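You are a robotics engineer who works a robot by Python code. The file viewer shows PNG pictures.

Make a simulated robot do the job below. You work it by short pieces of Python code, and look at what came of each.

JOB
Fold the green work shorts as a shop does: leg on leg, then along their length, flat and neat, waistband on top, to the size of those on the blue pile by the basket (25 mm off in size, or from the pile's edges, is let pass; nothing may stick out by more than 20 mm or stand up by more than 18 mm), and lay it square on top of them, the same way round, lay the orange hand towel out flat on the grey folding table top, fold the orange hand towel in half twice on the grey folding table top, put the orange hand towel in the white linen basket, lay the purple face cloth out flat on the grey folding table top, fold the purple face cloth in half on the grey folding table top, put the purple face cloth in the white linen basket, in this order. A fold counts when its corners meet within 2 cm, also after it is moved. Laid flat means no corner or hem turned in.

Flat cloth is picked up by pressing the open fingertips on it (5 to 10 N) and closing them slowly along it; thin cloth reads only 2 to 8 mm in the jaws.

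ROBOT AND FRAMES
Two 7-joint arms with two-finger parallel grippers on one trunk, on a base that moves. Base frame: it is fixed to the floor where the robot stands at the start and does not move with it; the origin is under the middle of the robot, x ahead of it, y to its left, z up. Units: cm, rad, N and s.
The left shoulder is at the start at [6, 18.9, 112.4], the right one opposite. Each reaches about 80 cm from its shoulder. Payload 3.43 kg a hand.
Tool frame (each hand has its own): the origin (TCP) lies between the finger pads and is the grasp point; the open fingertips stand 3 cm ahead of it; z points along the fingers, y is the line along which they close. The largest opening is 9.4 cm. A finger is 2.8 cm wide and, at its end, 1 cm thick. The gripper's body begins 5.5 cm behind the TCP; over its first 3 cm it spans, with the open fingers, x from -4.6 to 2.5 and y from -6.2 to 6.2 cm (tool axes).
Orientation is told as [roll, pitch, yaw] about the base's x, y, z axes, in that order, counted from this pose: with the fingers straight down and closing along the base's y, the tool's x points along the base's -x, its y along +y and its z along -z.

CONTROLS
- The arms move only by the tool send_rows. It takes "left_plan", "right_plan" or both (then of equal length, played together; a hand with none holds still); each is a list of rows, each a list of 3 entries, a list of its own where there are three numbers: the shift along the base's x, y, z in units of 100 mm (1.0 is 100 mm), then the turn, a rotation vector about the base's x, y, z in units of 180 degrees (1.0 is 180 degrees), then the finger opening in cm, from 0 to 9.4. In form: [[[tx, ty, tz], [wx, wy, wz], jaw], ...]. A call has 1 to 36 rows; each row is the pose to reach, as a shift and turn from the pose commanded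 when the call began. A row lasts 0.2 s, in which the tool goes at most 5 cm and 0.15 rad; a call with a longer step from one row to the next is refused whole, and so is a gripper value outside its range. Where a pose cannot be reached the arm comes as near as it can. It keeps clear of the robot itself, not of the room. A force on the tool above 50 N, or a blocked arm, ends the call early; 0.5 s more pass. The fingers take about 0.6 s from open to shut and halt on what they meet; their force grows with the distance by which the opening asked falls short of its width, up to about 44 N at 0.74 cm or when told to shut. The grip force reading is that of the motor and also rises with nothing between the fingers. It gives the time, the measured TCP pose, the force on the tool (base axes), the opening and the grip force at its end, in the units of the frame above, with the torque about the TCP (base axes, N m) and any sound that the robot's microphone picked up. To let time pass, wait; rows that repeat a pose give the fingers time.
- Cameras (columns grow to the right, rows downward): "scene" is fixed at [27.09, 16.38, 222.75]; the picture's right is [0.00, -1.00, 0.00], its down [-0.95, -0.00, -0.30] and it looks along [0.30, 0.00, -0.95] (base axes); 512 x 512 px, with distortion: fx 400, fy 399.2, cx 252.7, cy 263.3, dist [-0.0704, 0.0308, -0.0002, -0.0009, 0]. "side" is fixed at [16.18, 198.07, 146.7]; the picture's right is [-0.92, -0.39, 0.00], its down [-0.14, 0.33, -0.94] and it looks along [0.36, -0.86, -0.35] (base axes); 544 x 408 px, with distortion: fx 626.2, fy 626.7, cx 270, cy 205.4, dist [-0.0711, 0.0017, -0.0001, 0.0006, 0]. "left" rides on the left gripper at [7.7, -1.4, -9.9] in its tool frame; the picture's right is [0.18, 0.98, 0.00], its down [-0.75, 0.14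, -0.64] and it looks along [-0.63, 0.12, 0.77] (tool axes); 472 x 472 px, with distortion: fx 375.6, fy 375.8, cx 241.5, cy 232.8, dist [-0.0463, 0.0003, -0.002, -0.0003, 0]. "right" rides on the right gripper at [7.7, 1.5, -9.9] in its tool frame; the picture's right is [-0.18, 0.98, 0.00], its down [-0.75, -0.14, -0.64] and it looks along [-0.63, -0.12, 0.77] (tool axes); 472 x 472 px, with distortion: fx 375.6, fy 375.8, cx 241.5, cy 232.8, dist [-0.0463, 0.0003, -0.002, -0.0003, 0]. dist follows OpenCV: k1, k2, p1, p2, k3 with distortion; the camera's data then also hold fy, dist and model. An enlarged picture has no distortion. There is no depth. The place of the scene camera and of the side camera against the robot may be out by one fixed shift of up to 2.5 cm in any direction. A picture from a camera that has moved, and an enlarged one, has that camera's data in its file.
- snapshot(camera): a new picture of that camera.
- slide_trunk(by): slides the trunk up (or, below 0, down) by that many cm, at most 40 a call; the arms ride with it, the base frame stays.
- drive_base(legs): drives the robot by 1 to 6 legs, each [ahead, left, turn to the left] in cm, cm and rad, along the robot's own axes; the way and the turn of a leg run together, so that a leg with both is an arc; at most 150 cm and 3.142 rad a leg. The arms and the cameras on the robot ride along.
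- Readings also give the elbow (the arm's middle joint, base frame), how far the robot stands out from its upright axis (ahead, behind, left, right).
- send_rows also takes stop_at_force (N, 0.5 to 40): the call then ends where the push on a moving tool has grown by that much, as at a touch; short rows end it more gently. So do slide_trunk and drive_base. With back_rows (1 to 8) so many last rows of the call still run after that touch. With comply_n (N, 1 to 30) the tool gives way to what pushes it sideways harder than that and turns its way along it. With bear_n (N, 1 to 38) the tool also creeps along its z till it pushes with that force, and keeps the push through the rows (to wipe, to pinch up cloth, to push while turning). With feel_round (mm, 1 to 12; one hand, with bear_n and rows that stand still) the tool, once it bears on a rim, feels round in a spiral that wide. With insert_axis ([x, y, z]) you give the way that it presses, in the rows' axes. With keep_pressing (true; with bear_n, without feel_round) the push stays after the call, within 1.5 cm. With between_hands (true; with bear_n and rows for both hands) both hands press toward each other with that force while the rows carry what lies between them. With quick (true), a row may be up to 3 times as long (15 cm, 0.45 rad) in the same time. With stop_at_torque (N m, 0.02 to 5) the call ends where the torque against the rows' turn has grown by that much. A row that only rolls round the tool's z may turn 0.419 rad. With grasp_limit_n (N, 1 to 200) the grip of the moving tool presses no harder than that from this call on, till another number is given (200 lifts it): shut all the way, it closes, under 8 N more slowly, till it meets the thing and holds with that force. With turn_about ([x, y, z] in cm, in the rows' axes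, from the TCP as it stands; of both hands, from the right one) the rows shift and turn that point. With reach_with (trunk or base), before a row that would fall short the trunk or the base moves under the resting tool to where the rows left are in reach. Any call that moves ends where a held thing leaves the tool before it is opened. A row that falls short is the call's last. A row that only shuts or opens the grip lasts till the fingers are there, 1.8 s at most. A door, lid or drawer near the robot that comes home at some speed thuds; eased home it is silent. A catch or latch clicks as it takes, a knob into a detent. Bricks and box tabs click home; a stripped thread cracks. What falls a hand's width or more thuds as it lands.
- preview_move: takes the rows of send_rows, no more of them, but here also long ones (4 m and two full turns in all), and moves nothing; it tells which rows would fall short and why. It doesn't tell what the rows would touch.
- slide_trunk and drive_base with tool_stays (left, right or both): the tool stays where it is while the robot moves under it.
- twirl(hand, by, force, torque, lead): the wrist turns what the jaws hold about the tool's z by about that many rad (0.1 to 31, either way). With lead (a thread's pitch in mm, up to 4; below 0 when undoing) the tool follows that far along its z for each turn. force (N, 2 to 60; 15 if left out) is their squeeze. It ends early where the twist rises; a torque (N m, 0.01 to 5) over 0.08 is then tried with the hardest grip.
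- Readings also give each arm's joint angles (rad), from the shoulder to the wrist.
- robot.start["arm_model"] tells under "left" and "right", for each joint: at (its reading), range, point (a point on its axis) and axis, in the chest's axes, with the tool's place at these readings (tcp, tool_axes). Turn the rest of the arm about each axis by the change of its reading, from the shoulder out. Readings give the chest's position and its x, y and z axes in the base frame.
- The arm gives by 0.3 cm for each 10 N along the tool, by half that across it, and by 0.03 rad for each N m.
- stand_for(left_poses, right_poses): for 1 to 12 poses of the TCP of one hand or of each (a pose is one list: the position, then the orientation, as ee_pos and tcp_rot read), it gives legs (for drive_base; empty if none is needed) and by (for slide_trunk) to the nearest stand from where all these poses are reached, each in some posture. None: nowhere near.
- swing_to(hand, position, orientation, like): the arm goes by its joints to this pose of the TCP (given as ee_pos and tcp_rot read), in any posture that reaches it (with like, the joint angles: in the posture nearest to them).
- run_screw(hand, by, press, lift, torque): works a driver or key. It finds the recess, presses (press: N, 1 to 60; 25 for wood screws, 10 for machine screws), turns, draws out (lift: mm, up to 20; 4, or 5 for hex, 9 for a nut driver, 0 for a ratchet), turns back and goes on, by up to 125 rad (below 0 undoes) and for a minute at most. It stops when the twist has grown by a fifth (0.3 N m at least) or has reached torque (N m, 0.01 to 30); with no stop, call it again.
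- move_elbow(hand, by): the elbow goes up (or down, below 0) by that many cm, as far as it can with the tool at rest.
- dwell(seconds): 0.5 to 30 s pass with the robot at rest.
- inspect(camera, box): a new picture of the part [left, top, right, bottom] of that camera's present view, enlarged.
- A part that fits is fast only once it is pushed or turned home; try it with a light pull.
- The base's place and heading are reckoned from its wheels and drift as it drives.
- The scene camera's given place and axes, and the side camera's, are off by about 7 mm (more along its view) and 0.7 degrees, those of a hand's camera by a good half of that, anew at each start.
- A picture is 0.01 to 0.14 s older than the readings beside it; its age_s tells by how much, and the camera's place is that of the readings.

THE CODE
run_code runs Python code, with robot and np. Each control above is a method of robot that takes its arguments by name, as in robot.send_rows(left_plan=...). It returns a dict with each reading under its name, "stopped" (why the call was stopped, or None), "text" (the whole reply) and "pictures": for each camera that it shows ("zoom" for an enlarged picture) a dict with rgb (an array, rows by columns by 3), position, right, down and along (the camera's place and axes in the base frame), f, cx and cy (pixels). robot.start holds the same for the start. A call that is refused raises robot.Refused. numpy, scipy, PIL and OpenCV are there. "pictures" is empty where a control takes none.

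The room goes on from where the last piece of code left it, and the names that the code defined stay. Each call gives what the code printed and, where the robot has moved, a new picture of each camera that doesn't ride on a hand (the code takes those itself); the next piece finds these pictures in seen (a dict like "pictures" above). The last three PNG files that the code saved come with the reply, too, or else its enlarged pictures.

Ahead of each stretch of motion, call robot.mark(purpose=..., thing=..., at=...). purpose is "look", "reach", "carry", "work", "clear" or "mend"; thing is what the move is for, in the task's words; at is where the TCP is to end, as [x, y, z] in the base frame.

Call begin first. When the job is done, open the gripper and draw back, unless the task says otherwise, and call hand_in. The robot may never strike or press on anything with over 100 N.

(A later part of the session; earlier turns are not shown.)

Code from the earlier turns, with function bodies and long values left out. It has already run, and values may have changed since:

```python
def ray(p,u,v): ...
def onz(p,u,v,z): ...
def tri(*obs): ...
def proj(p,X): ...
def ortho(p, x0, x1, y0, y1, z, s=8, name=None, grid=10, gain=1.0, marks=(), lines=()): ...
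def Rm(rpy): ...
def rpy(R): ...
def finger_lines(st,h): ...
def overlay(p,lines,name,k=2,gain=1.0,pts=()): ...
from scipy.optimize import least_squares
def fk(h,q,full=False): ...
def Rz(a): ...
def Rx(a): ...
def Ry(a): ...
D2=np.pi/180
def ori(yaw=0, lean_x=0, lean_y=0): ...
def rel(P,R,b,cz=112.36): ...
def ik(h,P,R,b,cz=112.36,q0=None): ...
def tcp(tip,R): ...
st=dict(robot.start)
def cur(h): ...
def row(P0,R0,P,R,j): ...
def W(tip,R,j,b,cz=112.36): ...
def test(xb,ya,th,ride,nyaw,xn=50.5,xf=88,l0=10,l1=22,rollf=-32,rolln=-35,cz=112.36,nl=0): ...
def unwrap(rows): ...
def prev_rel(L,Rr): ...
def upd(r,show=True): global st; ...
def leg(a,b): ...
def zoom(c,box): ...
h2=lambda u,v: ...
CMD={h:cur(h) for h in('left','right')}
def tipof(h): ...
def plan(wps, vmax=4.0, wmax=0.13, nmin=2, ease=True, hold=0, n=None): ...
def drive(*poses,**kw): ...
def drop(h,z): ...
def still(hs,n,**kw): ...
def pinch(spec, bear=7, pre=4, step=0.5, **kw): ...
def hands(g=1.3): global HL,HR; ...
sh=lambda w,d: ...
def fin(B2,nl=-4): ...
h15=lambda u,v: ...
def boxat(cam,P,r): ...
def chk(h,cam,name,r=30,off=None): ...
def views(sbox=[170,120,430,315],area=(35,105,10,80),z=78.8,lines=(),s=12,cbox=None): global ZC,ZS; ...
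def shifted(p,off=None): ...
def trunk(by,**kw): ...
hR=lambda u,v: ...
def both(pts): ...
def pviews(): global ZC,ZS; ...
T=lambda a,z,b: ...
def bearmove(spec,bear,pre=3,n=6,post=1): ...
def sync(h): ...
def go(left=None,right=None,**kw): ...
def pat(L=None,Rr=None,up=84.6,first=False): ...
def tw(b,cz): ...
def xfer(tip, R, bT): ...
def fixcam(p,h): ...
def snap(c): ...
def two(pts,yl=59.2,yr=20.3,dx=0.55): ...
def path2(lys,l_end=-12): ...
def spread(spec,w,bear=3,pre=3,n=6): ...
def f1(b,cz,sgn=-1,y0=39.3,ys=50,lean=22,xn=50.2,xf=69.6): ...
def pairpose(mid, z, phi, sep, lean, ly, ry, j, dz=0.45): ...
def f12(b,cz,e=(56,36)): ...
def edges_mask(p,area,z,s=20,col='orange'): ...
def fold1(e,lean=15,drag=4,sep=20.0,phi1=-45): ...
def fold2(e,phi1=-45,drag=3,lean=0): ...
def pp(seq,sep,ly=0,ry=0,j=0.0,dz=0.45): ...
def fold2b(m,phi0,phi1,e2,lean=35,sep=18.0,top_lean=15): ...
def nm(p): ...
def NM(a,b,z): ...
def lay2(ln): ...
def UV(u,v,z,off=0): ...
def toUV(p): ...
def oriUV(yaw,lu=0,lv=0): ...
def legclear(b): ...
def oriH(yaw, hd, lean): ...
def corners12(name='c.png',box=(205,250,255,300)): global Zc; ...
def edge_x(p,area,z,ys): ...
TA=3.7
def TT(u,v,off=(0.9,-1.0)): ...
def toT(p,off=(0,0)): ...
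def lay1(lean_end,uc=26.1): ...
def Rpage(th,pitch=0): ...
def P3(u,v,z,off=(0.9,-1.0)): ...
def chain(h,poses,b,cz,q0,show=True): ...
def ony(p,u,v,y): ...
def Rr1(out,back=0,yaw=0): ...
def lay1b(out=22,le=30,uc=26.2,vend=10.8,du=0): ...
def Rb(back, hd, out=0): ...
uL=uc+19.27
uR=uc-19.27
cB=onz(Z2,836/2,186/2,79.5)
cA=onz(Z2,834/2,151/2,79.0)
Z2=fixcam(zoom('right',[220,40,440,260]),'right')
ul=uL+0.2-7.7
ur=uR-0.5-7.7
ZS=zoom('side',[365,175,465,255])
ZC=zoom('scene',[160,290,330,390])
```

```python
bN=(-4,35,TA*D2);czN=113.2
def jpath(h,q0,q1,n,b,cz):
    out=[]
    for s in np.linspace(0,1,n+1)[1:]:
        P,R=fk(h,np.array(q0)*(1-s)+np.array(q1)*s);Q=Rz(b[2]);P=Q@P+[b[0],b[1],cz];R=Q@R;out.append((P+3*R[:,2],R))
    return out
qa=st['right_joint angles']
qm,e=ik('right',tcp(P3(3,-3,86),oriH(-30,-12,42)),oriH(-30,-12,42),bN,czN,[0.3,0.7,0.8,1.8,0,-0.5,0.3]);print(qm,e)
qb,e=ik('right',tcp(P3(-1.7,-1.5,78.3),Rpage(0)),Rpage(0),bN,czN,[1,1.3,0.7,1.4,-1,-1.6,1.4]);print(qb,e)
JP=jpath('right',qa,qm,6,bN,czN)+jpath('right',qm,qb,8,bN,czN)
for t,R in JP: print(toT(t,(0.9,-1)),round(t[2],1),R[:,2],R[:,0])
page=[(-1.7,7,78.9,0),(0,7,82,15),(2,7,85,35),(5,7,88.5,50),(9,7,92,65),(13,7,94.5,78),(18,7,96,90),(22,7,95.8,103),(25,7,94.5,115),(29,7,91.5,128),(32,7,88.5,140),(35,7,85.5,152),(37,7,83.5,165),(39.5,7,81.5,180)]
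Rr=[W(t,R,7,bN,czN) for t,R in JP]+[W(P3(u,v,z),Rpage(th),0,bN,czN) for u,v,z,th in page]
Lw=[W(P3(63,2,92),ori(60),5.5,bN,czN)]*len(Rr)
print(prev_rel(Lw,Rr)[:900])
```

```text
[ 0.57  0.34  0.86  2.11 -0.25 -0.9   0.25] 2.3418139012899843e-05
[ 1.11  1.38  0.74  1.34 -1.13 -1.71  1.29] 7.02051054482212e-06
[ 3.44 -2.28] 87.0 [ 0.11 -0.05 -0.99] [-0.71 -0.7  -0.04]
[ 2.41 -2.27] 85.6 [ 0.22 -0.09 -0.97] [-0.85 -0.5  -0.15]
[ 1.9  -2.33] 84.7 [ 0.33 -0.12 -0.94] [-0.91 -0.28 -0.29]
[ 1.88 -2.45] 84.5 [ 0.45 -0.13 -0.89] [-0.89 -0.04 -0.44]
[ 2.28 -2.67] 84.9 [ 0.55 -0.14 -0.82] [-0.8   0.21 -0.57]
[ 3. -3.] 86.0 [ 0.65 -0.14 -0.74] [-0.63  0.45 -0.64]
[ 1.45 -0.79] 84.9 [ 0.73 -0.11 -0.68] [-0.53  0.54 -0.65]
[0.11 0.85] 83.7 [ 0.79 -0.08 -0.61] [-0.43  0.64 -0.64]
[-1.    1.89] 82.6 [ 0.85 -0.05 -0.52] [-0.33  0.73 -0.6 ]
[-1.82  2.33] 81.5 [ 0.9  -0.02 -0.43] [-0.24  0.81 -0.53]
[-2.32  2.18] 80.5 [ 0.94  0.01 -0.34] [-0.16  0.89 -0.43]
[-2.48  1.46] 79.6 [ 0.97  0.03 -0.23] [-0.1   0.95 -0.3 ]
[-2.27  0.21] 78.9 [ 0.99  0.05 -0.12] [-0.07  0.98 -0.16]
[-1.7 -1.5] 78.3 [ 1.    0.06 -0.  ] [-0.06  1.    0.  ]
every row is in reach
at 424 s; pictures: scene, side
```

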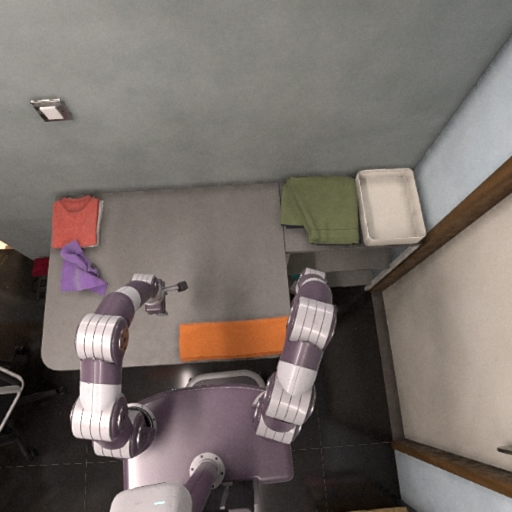

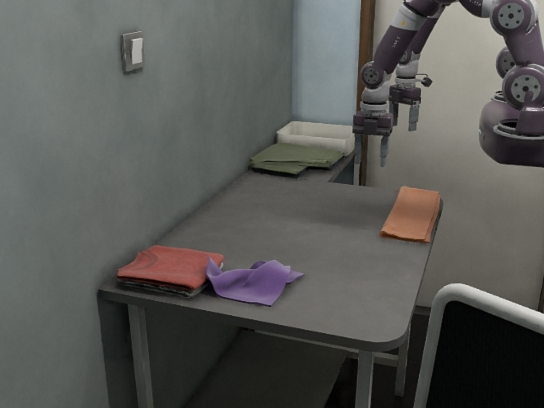

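```python
robot.mark(purpose='reach',thing='orange hand towel',at=[*TT(-1.7,-5.5),78.3])
r=drive((-4,35,TA))
r=trunk(-10)
bb=tuple(st['robot x, y, heading']);cz=st['chest position'][2]
qa=st['right_joint angles']
qm,e=ik('right',tcp(P3(3,-3.5,86),oriH(-30,-12,42)),oriH(-30,-12,42),bb,cz,[0.3,0.7,0.8,1.8,0,-0.5,0.3])
qb,e=ik('right',tcp(P3(-1.7,-2.5,78.3),Rpage(0)),Rpage(0),bb,cz,[1,1.3,0.7,1.4,-1,-1.6,1.4])
J1=jpath('right',qa,qm,4,bb,cz);J2=jpath('right',qm,qb,4,bb,cz)
t0=tipof('right');t1=P3(3,-3.5,86);t2=P3(-1.7,-2.5,78.3)
R_=[(t0+(t1-t0)*(i+1)/4,R,7.5) for i,(t,R) in enumerate(J1)]+[(t1+(t2-t1)*(i+1)/4,R,7.5) for i,(t,R) in enumerate(J2)]
R_[-1]=(t2,Rpage(0),7.5)
l0=tipof('left');l1=P3(63,6,93)
L=[(l0+(l1-l0)*(i+1)/8,ori(90+TA-(i+1)/8*40),5.5) for i in range(8)]
go(left=L,right=R_,dry=True)
```

```text
t 426.4 stopped: None base [-4.4, 35.11, 0.064] cz [-4.18, 35.14, 123.23]
  left tip [36.39 49.91 98.95] rot [0.0, 0.004, 1.618] F [0.0, 0.2, 0.1] jaw 5.51 grip 0.0
  right tip [36.38  5.64 98.96] rot [0.003, 0.002, 1.03] F [0.2, 0.0, -0.2] jaw 6.99 grip 0.1
t 428.2 stopped: None base [-4.39, 35.1, 0.064] cz [-4.16, 35.15, 113.24]
  left tip [36.37 49.87 89.02] rot [-0.002, 0.004, 1.618] F [0.4, 0.4, 0.0] jaw 5.51 grip 0.1
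  right tip [36.37  5.66 89.06] rot [0.003, 0.002, 1.03] F [0.6, 0.0, 0.0] jaw 6.99 grip 0.0
PREVIEW 28 rows: every row is in reach
at 428 s; pictures: scene, side
```

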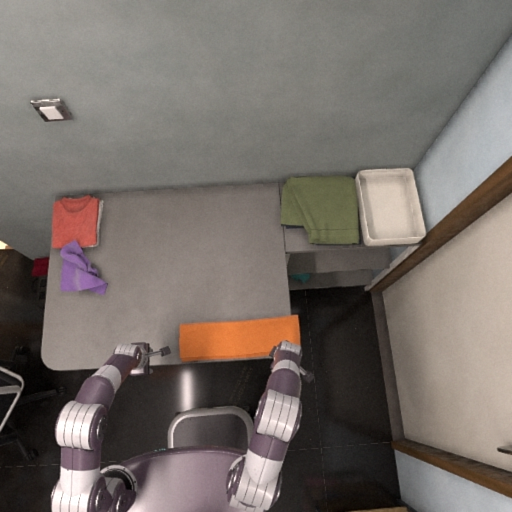

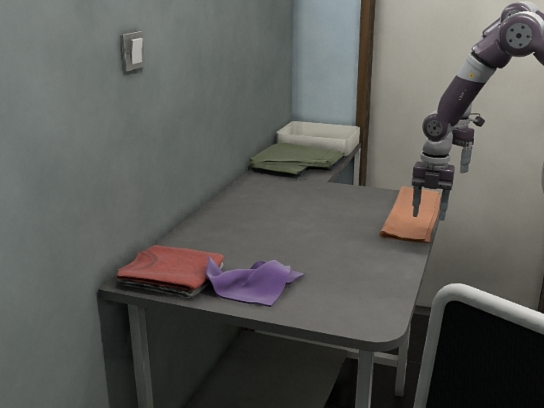

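```python
r=go(left=L,right=R_)
print(st['right_joint angles'])
hands()
ZS=zoom('side',[400,160,490,240]);overlay(ZS,finger_lines(st,'right'),'s.png',gain=1.4)
ZC=zoom('scene',[250,305,330,385]);ortho(ZC,26,56,-10,14,78.8,s=30,name='t.png',gain=1.25,grid=2,lines=finger_lines(st,'right'))
```

```text
t 434.3 stopped: None base [-4.39, 35.1, 0.064] cz [-4.16, 35.14, 112.93]
  left tip [41.14 63.99 92.9 ] rot [0.0, 0.003, 0.935] F [0.4, 0.6, 0.4] jaw 5.51 grip 0.1
  right tip [36.79 -1.19 78.15] rot [1.571, 0.005, -1.503] F [-1.3, 1.9, -1.6] jaw 7.49 grip 0.1
  extra {"left joints allow a turn about the tool's z of": [3.665, -2.269], "right joints allow a turn about the tool's z of": [1.745, -4.538]}
[1.145, 1.222, 1.063, 1.08, -1.159, -1.663, 1.372]
at 434 s; pictures: scene, side, hands.png, s.png, t.png
```

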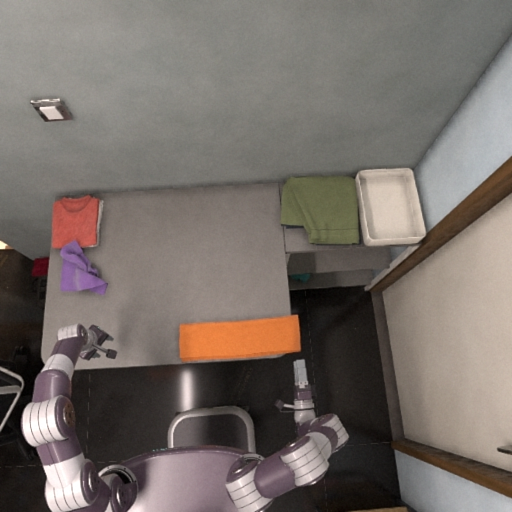

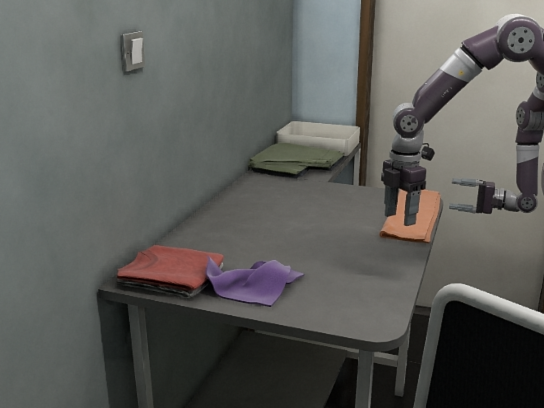

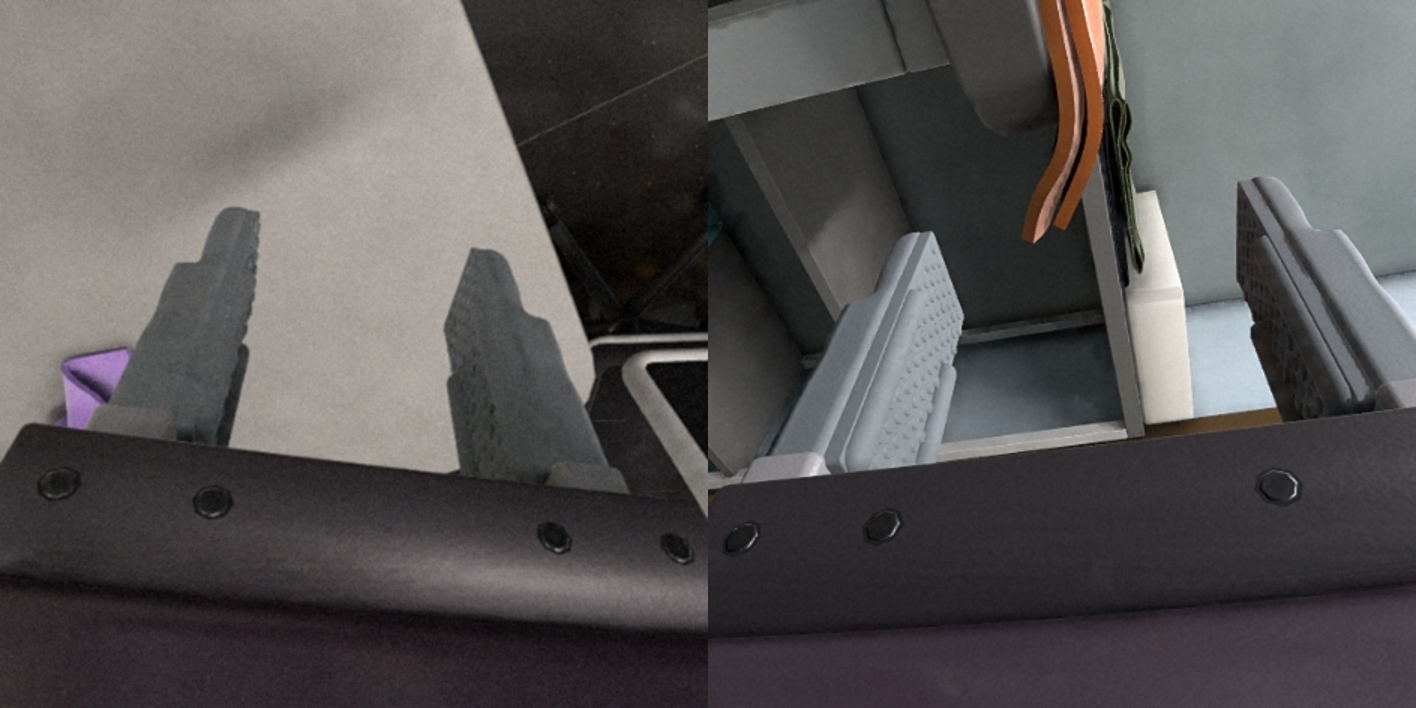

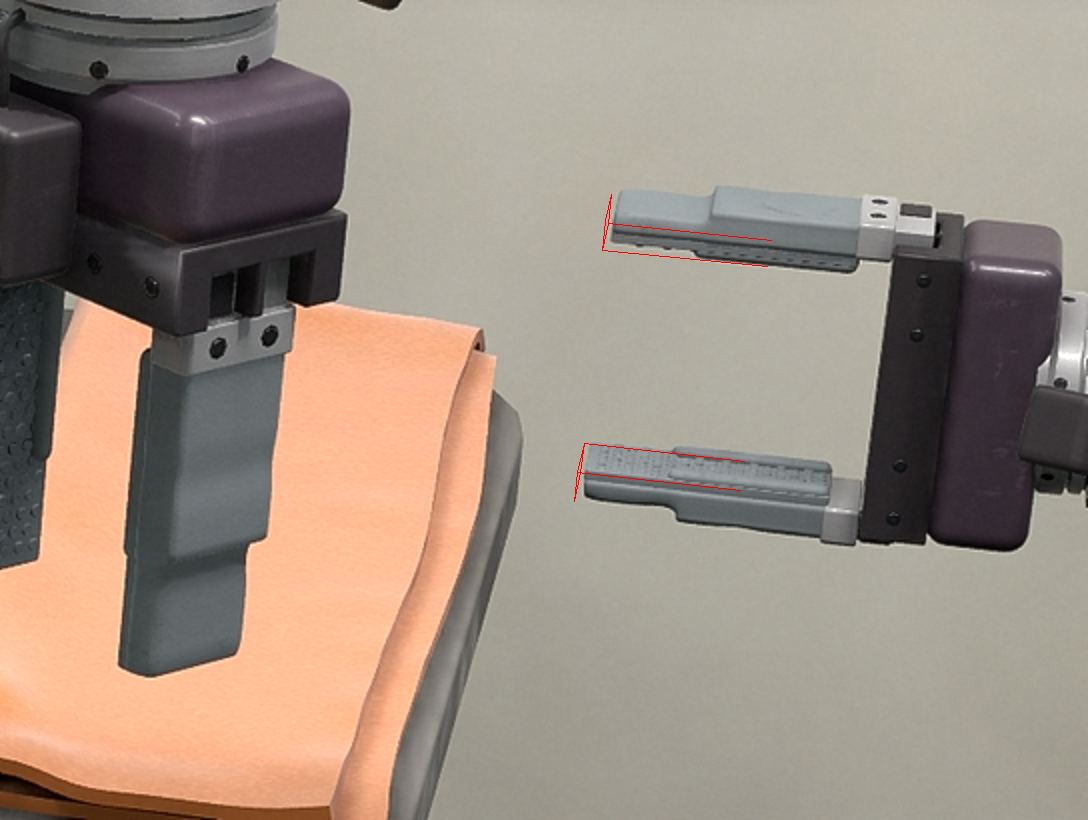

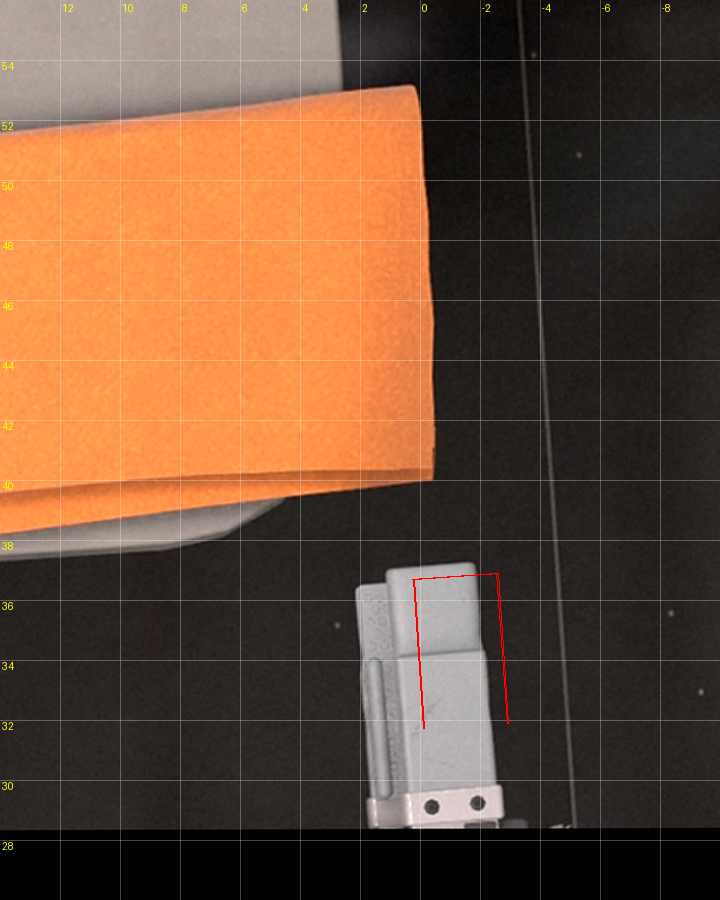

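```python
def o2p(px,py,area,z,s): return np.array([area[1]-py/s,area[3]-px/s,z])
A=(26,56,-10,14)
def sc(px,py): 
    uv=proj(ZC,o2p(px,py,A,78.8,30));return (ZC,uv[0],uv[1])
lowtip=tri(sc(356,587),(ZS,586/2,474/2));print('lower finger inner face, +u tip corner',lowtip)
P,R=cur('right');w=st['right_gripper_width']/2
told=P+R@np.array([1.4,-w,3]);print(told,told-lowtip[0])
uptip=tri(sc(387,570),(ZS,614/2,219/2));told=P+R@np.array([1.4,w+1,3]);print(uptip,told,told-uptip[0])
print('bottom corner (told)',)
Z2=fixcam(zoom('right',[180,0,360,180]),'right');overlay(Z2,[],'a.png',gain=1.2)
```

```text
lower finger inner face, +u tip corner (array([36.47,  1.73, 74.91]), [0.22, 0.22])
[36.7   0.23 74.41] [ 0.23 -1.5  -0.5 ]
(array([36.48,  1.57, 83.39]), [0.21, 0.21]) [36.7   0.19 82.9 ] [ 0.22 -1.38 -0.49]
bottom corner (told)
at 434 s; pictures: a.png
```

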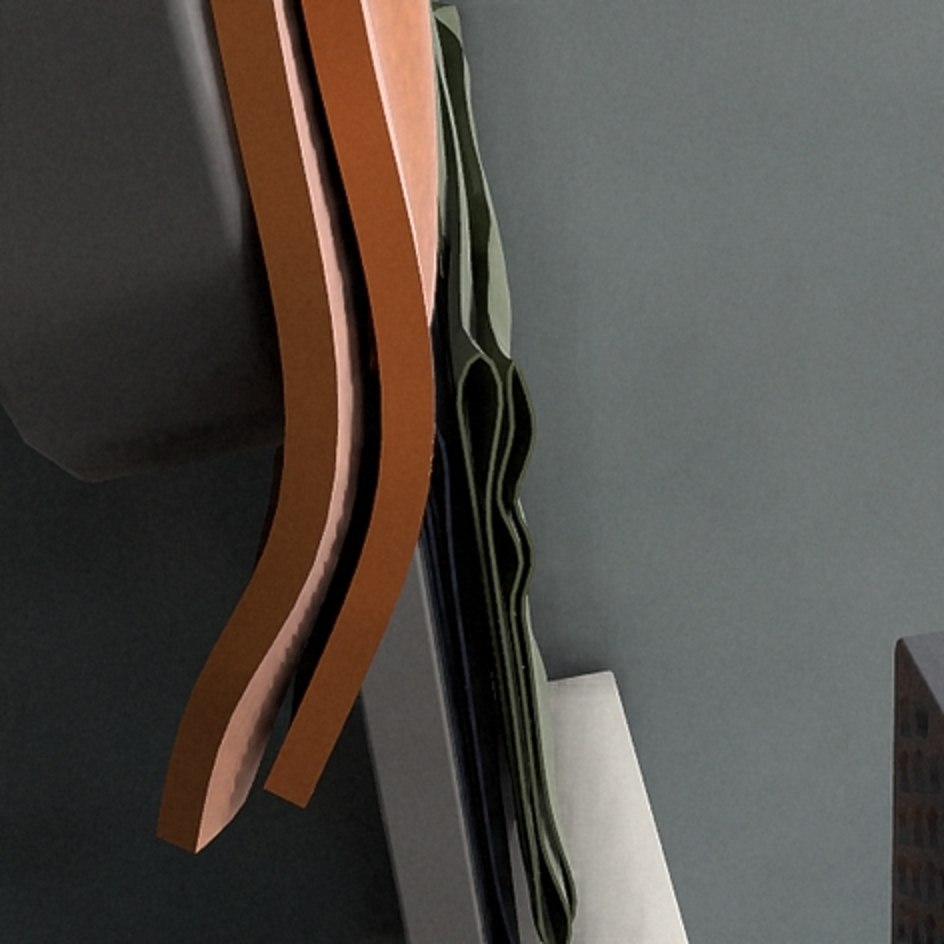

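```python
OF=(0.22,-1.45)
def PR(u,v,z): return np.r_[TT(u,v,OF),z-0.5]
robot.mark(purpose='reach',thing='orange hand towel',at=list(tcp(PR(-2.1,7.95,78.85),Rpage(0))))
r=go(right=[(PR(-1.95,0.5,78.5),Rpage(0),7.0),(PR(-1.95,7.95,78.5),Rpage(0),6.0)],vmax=1.8)
Z2=fixcam(zoom('right',[130,40,400,310]),'right');overlay(Z2,[],'a.png',gain=1.2)
ZC=zoom('scene',[250,305,330,385]);ortho(ZC,26,56,-10,14,78.8,s=30,name='t.png',gain=1.25,grid=2)
```

```text
t 436.1 stopped: None base [-4.39, 35.1, 0.064] cz [-4.1, 35.14, 112.91]
  left tip [41.13 63.98 92.89] rot [0.0, 0.003, 0.935] F [0.2, 0.3, 0.3] jaw 5.51 grip 0.0
  right tip [46.51 -1.16 77.85] rot [1.573, 0.004, -1.506] F [-1.3, 1.6, -1.6] jaw 5.98 grip 0.0
  extra {"right joints allow a turn about the tool's z of": [1.571, -4.712]}
at 436 s; pictures: scene, side, a.png, t.png
```

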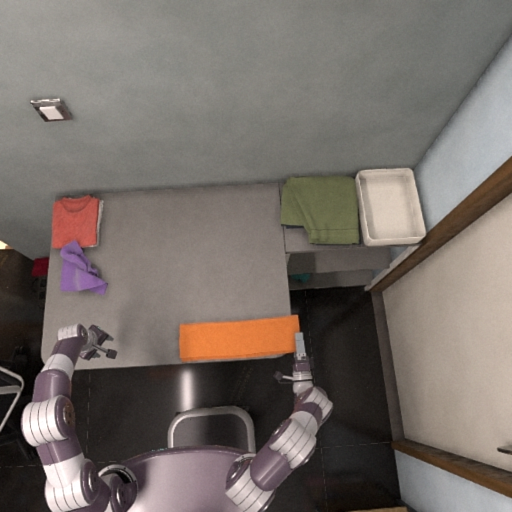

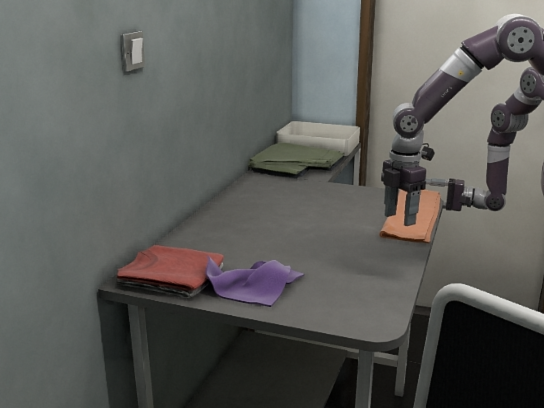

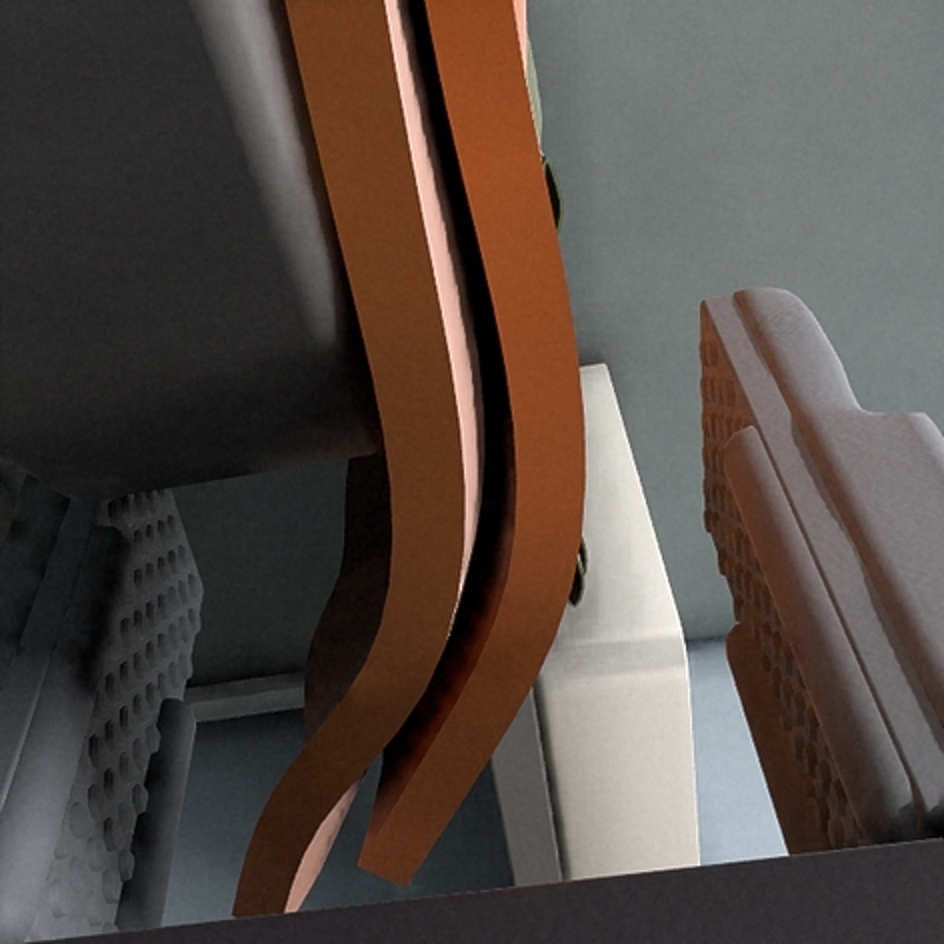

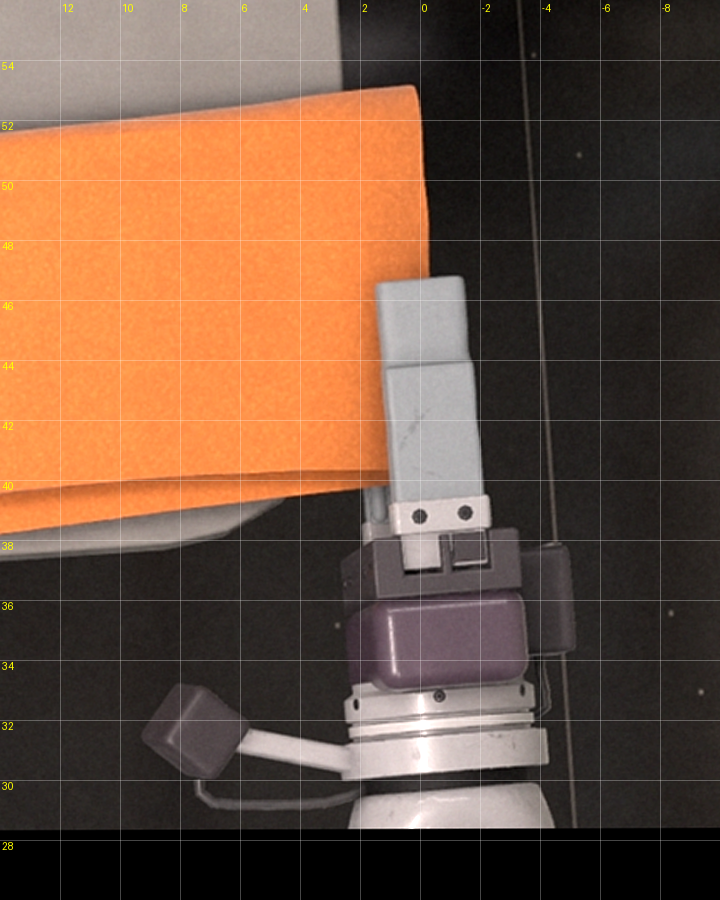

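```python
r=go(right=[(PR(-2.05,7.95,78.9),Rpage(0),2.6),(PR(-2.15,7.95,79.0),Rpage(0),0.0)],n=8,ease=False,hold=2)
Z2=fixcam(zoom('right',[130,40,400,310]),'right');overlay(Z2,[],'a.png',gain=1.2)
ZC=zoom('scene',[250,305,330,385]);ortho(ZC,26,56,-10,14,78.8,s=30,name='t.png',gain=1.25,grid=2)
```

```text
t 438.9 stopped: None base [-4.39, 35.1, 0.064] cz [-4.12, 35.14, 112.91]
  left tip [41.13 63.98 92.89] rot [0.0, 0.003, 0.935] F [0.3, 0.3, 0.6] jaw 5.51 grip 0.0
  right tip [46.58 -1.42 78.38] rot [1.569, 0.002, -1.506] F [-1.2, 1.8, -1.6] jaw 0.91 grip 43.8
  extra {'left_mean force': [0.2, 0.22, 0.26], 'right_mean force': [-1.3, 1.94, -1.49], "right joints allow a turn about the tool's z of": [1.571, -4.712]}
at 439 s; pictures: scene, side, a.png, t.png
```

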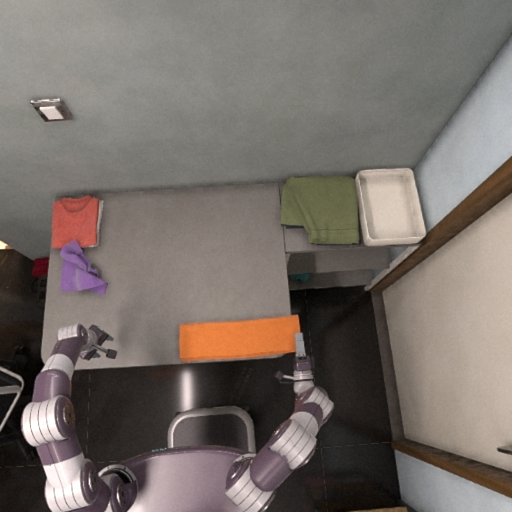

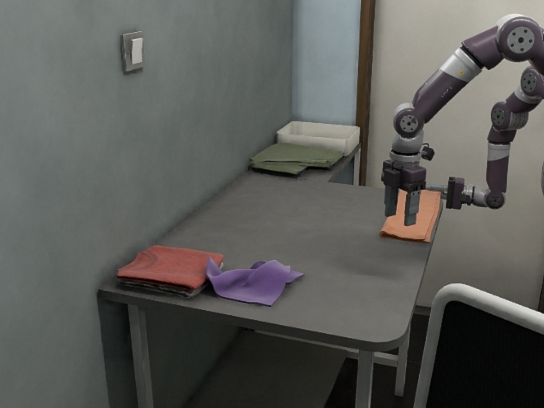

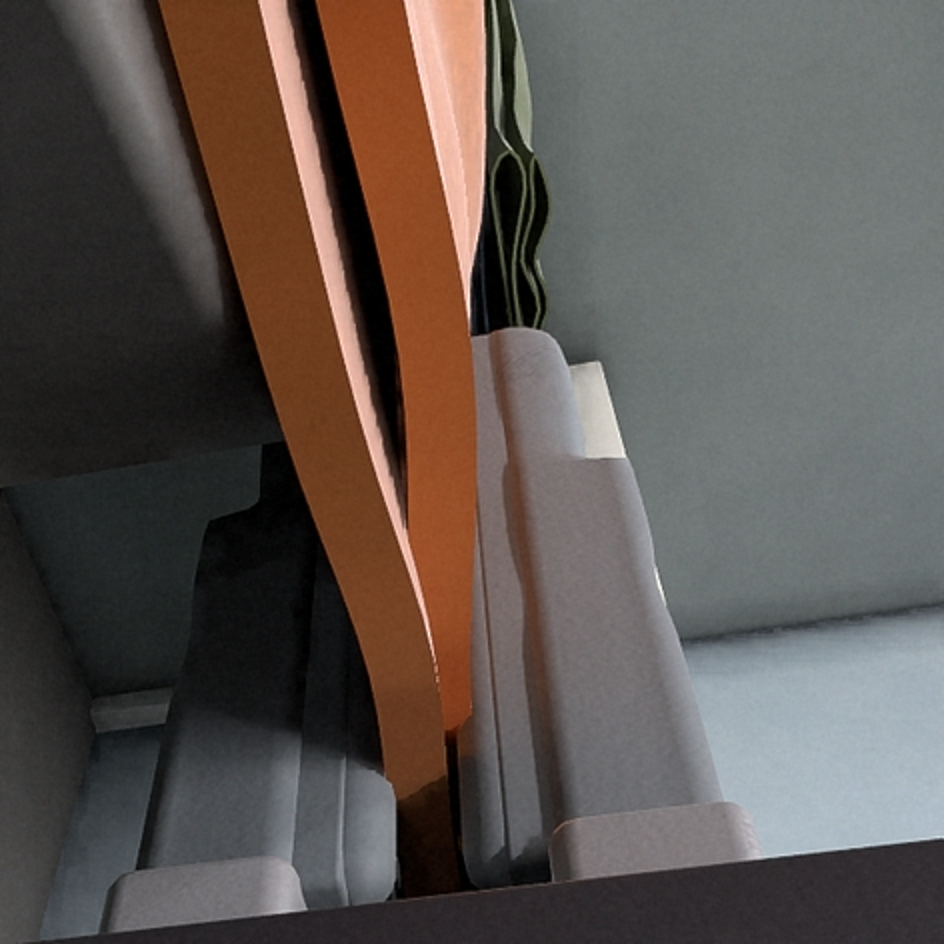

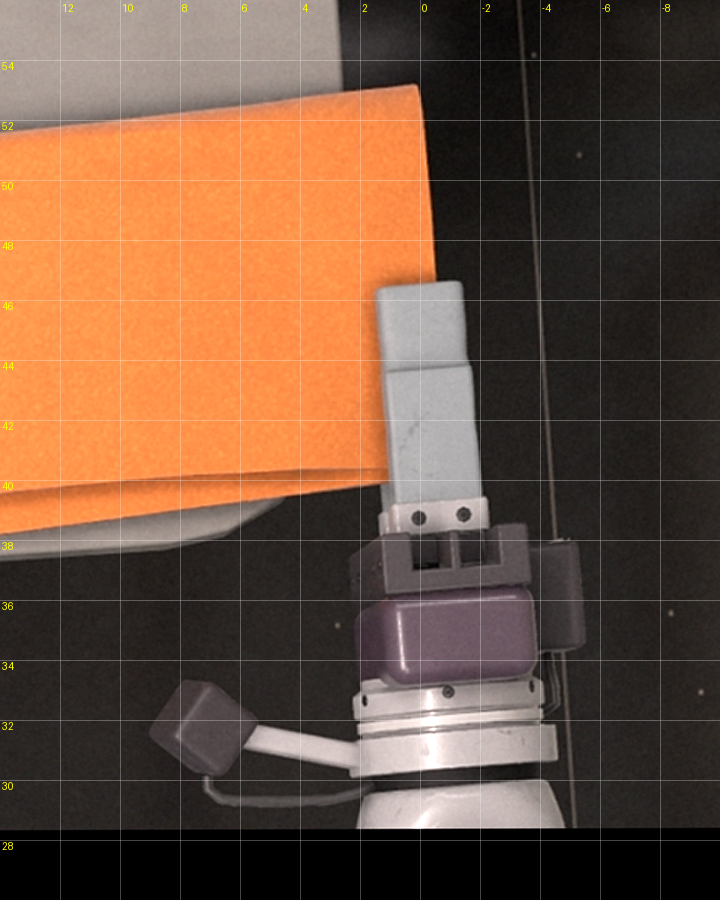

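```python
robot.mark(purpose='work',thing='orange hand towel',at=list(tcp(PR(39.15,7.4,81.6),Rpage(180))))
pg=[(-1.6,7.85,81.0,15),(0.8,7.7,84.5,42),(6.5,7.5,90.2,68),(13.3,7.4,95.3,86),(19.5,7.3,97.2,101),(26,7.2,94.5,120),(31.5,7.2,89.8,138)]
R_=[(PR(u,v,z),Rpage(th),0) for u,v,z,th in pg]
r=go(right=R_,vmax=1.9,wmax=0.1)
ZS=zoom('side',[365,165,485,255]);overlay(ZS,[],'s.png',gain=1.4)
ZC=zoom('scene',[160,300,270,400]);ortho(ZC,26,56,10,48,79.5,s=26,name='t.png',gain=1.25,grid=2)
HR=snap('right');overlay(HR,[],'a.png',gain=1.2)
```

```text
t 446.3 stopped: None base [-4.39, 35.1, 0.064] cz [-4.12, 35.29, 113.34]
  left tip [41.14 64.09 92.9 ] rot [-0.002, 0.005, 0.935] F [0.2, 0.2, 0.3] jaw 5.51 grip 0.2
  right tip [43.63 32.11 89.22] rot [-1.567, -0.735, 1.632] F [-0.7, 1.7, -1.7] jaw 0.88 grip 44.3
  extra {"right joints allow a turn about the tool's z of": [3.84, -2.269]}
at 446 s; pictures: scene, side, s.png, t.png, a.png
```

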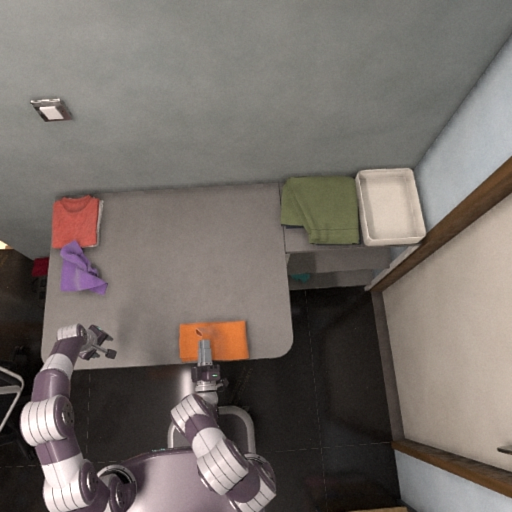

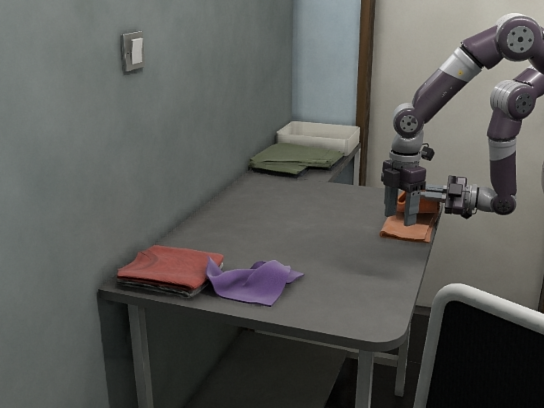

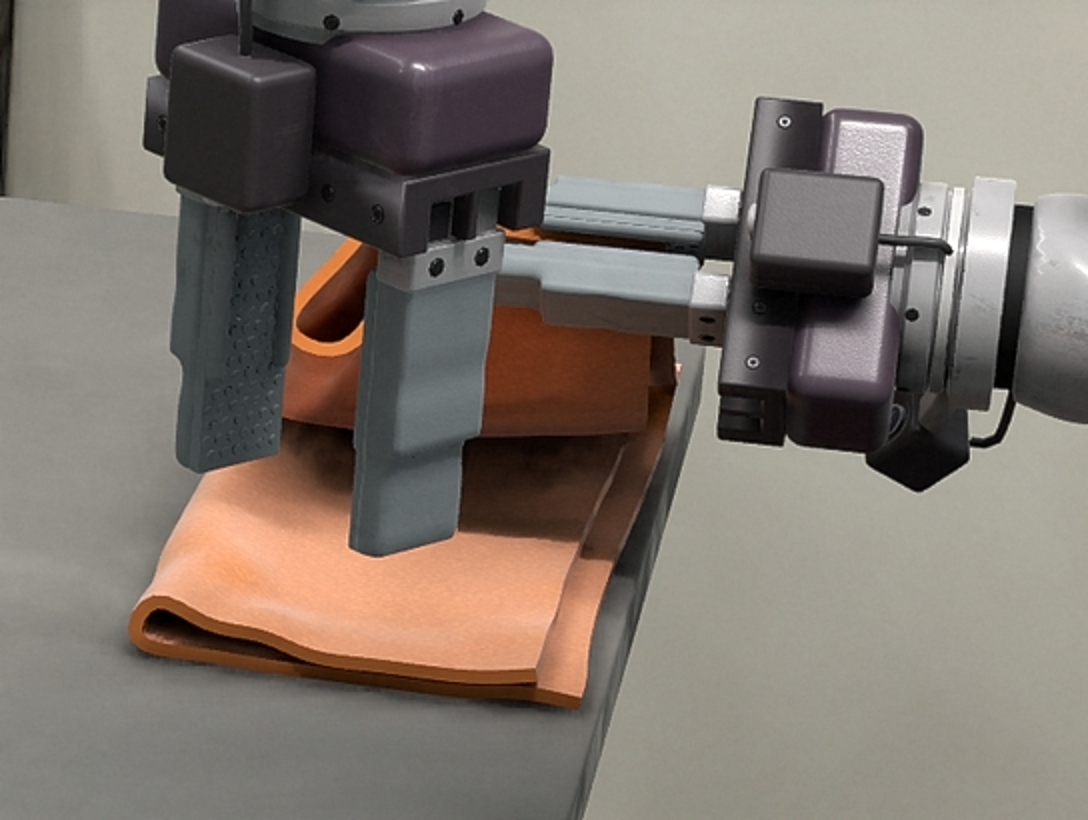

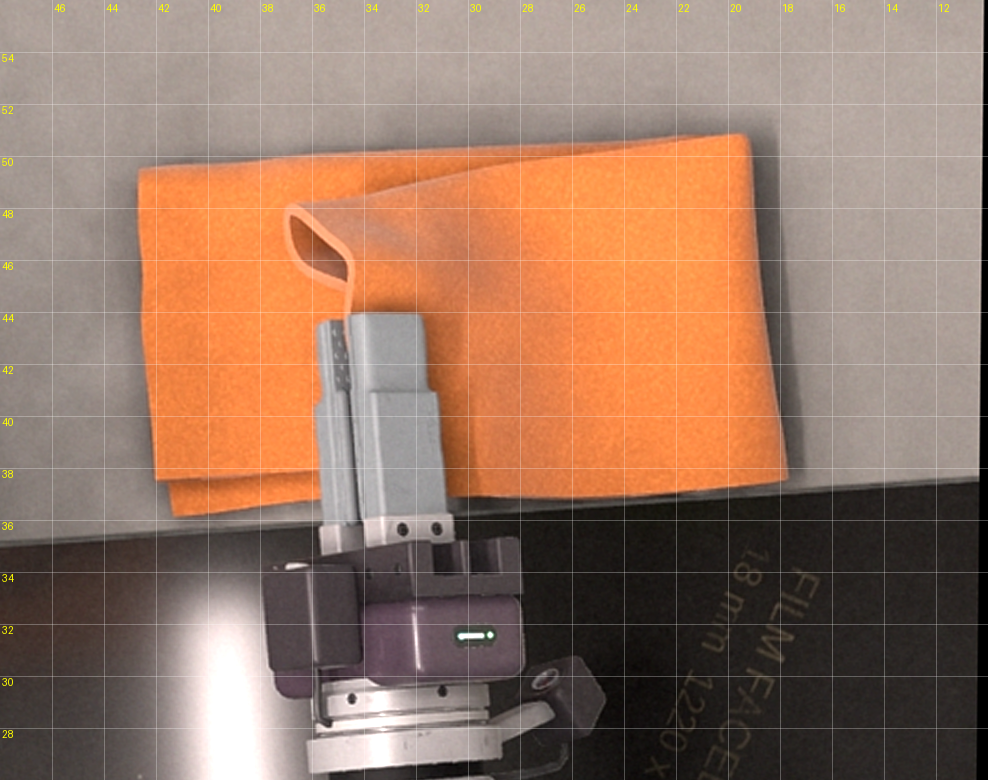

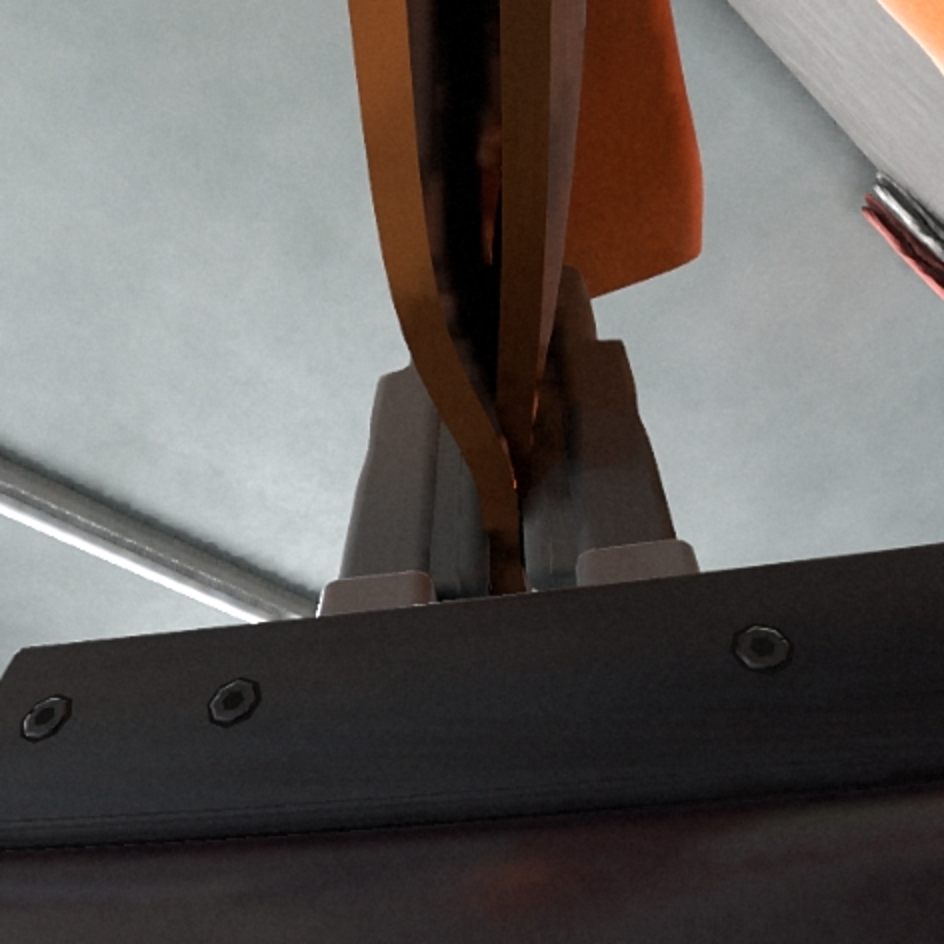

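```python
A=(26,56,10,48)
def sc(px,py,z=79.5,s=26):
    uv=proj(ZC,o2p(px,py,A,z,s));return (ZC,uv[0],uv[1])
P,R=cur('right');w=st['right_gripper_width']/2
def fit_off(obs):
    def f(d):
        e=[]
        for (p,u,v),X in obs: e+=list(proj(p,X-d)-[u,v])
        return np.array(e)
    s=least_squares(f,[0,0,0]);return s.x,s.fun
for sx in(1,-1):
  for sy in(1,-1):
    for t in(0,1):
        X=P+R@np.array([sx*1.4,sy*(w+t),3]);print(sx,sy,t,X,proj(ZS,X-[0.6,-1.45,-0.5])*2)
L_=[[q-np.array([0.9,-1.45,-0.5]) for q in l] for l in finger_lines(st,'right')]
overlay(ZC,L_,'t.png',gain=1.2);overlay(ZS,L_,'s.png',gain=1.4)
print('A1',toT(o2p(174,516,A,79.5,26)),'B1',toT(o2p(156,479,A,79.5,26)))
```

```text
1 1 0 [43.68 31.37 87.96] [436.05 265.25]
1 1 1 [43.63 32.04 87.21] [431.37 294.88]
1 -1 0 [43.72 30.78 88.61] [440.15 239.28]
1 -1 1 [43.76 30.11 89.35] [444.79 209.86]
-1 1 0 [43.55 33.44 89.83] [432.17 228.82]
-1 1 1 [43.51 34.11 89.09] [427.42 258.81]
-1 -1 0 [43.59 32.85 90.49] [436.34 202.53]
-1 -1 1 [43.63 32.18 91.23] [441.05 172.75]
A1 [39.66  0.41] B1 [40.26  1.88]
at 446 s; pictures: t.png, s.png
```

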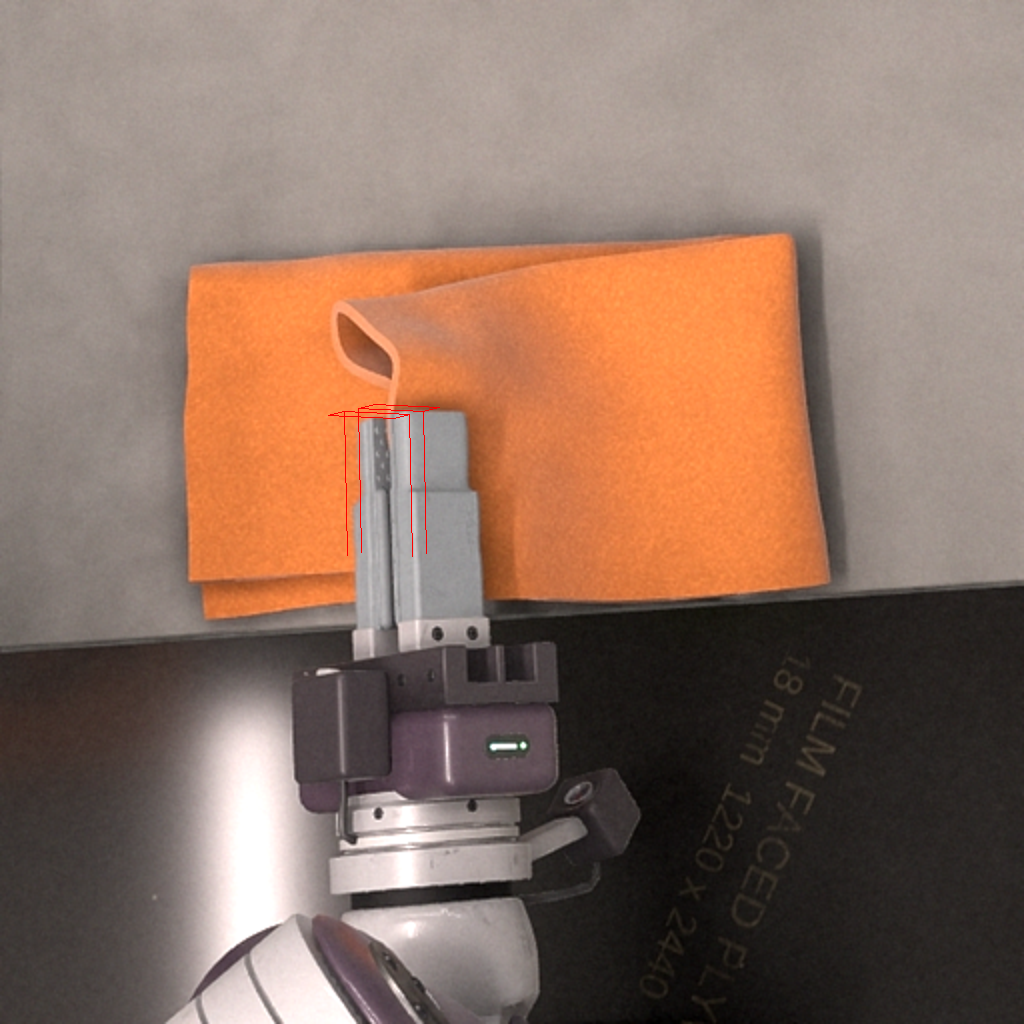

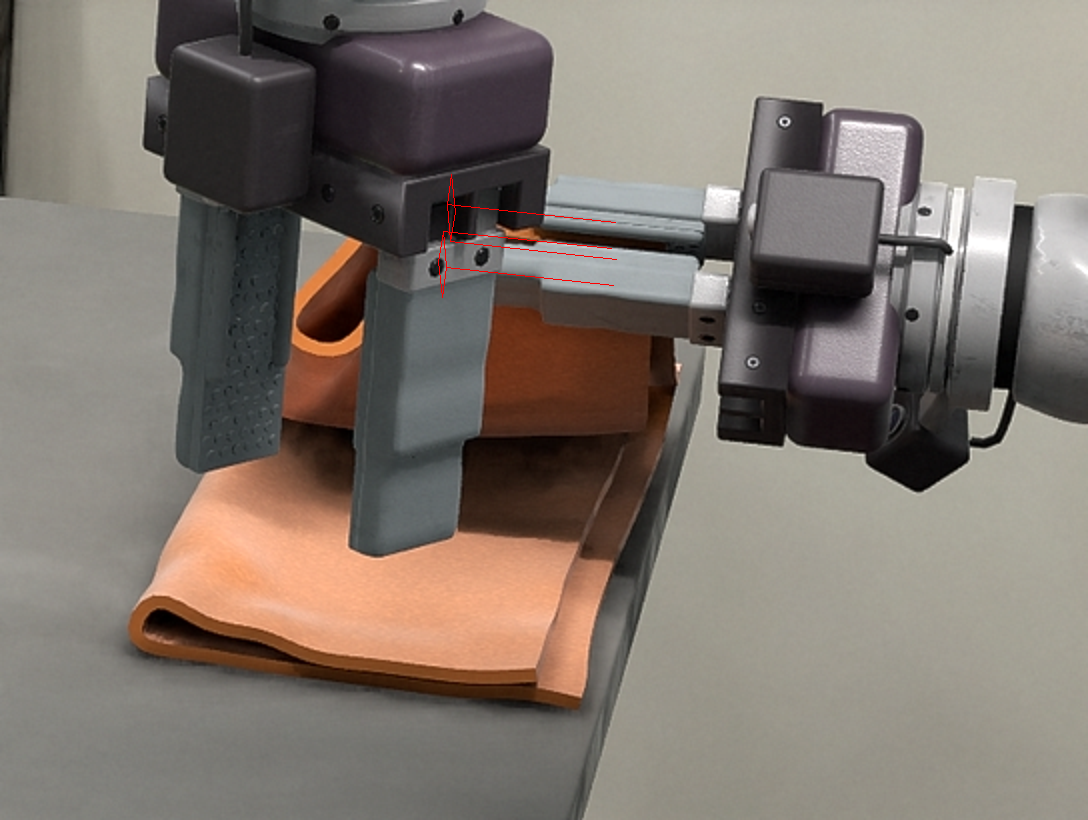

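```python
OF=(1.15,-0.3)
def PR(u,v,z): return np.r_[TT(u,v,OF),z-0.25]
pg=[(34.8,7.5,87.3,152),(37.3,7.9,85.2,167),(38.4,7.65,83.3,176),(38.7,7.45,82.1,180)]
R_=[(PR(u,v,z),Rpage(th),0) for u,v,z,th in pg]
l0=tipof('left');l1=P3(63,8,103)
L=[(l0+(l1-l0)*(i+1)/4,CMD['left'][1],5.5) for i in range(4)]
r=go(left=L,right=R_,vmax=1.2,wmax=0.07)
ZS=zoom('side',[370,190,470,265]);overlay(ZS,[],'s.png',gain=1.4)
ZC=zoom('scene',[160,300,270,400]);ortho(ZC,26,56,10,48,80.5,s=26,name='t.png',gain=1.25,grid=2)
HR=snap('right');overlay(HR,[],'a.png',gain=1.2)
```

```text
t 450.5 stopped: None base [-4.39, 35.1, 0.064] cz [-4.13, 35.32, 113.34]
  left tip [ 43.02  64.05 102.69] rot [-0.002, 0.005, 0.935] F [0.3, 0.5, 0.3] jaw 5.51 grip 0.0
  right tip [44.36 40.45 81.81] rot [-1.567, -0.002, 1.634] F [-1.2, 1.5, -1.8] jaw 0.88 grip 44.1
  extra {"left joints allow a turn about the tool's z of": [3.665, -2.269], "right joints allow a turn about the tool's z of": [3.84, -1.571]}
at 451 s; pictures: scene, side, s.png, t.png, a.png
```

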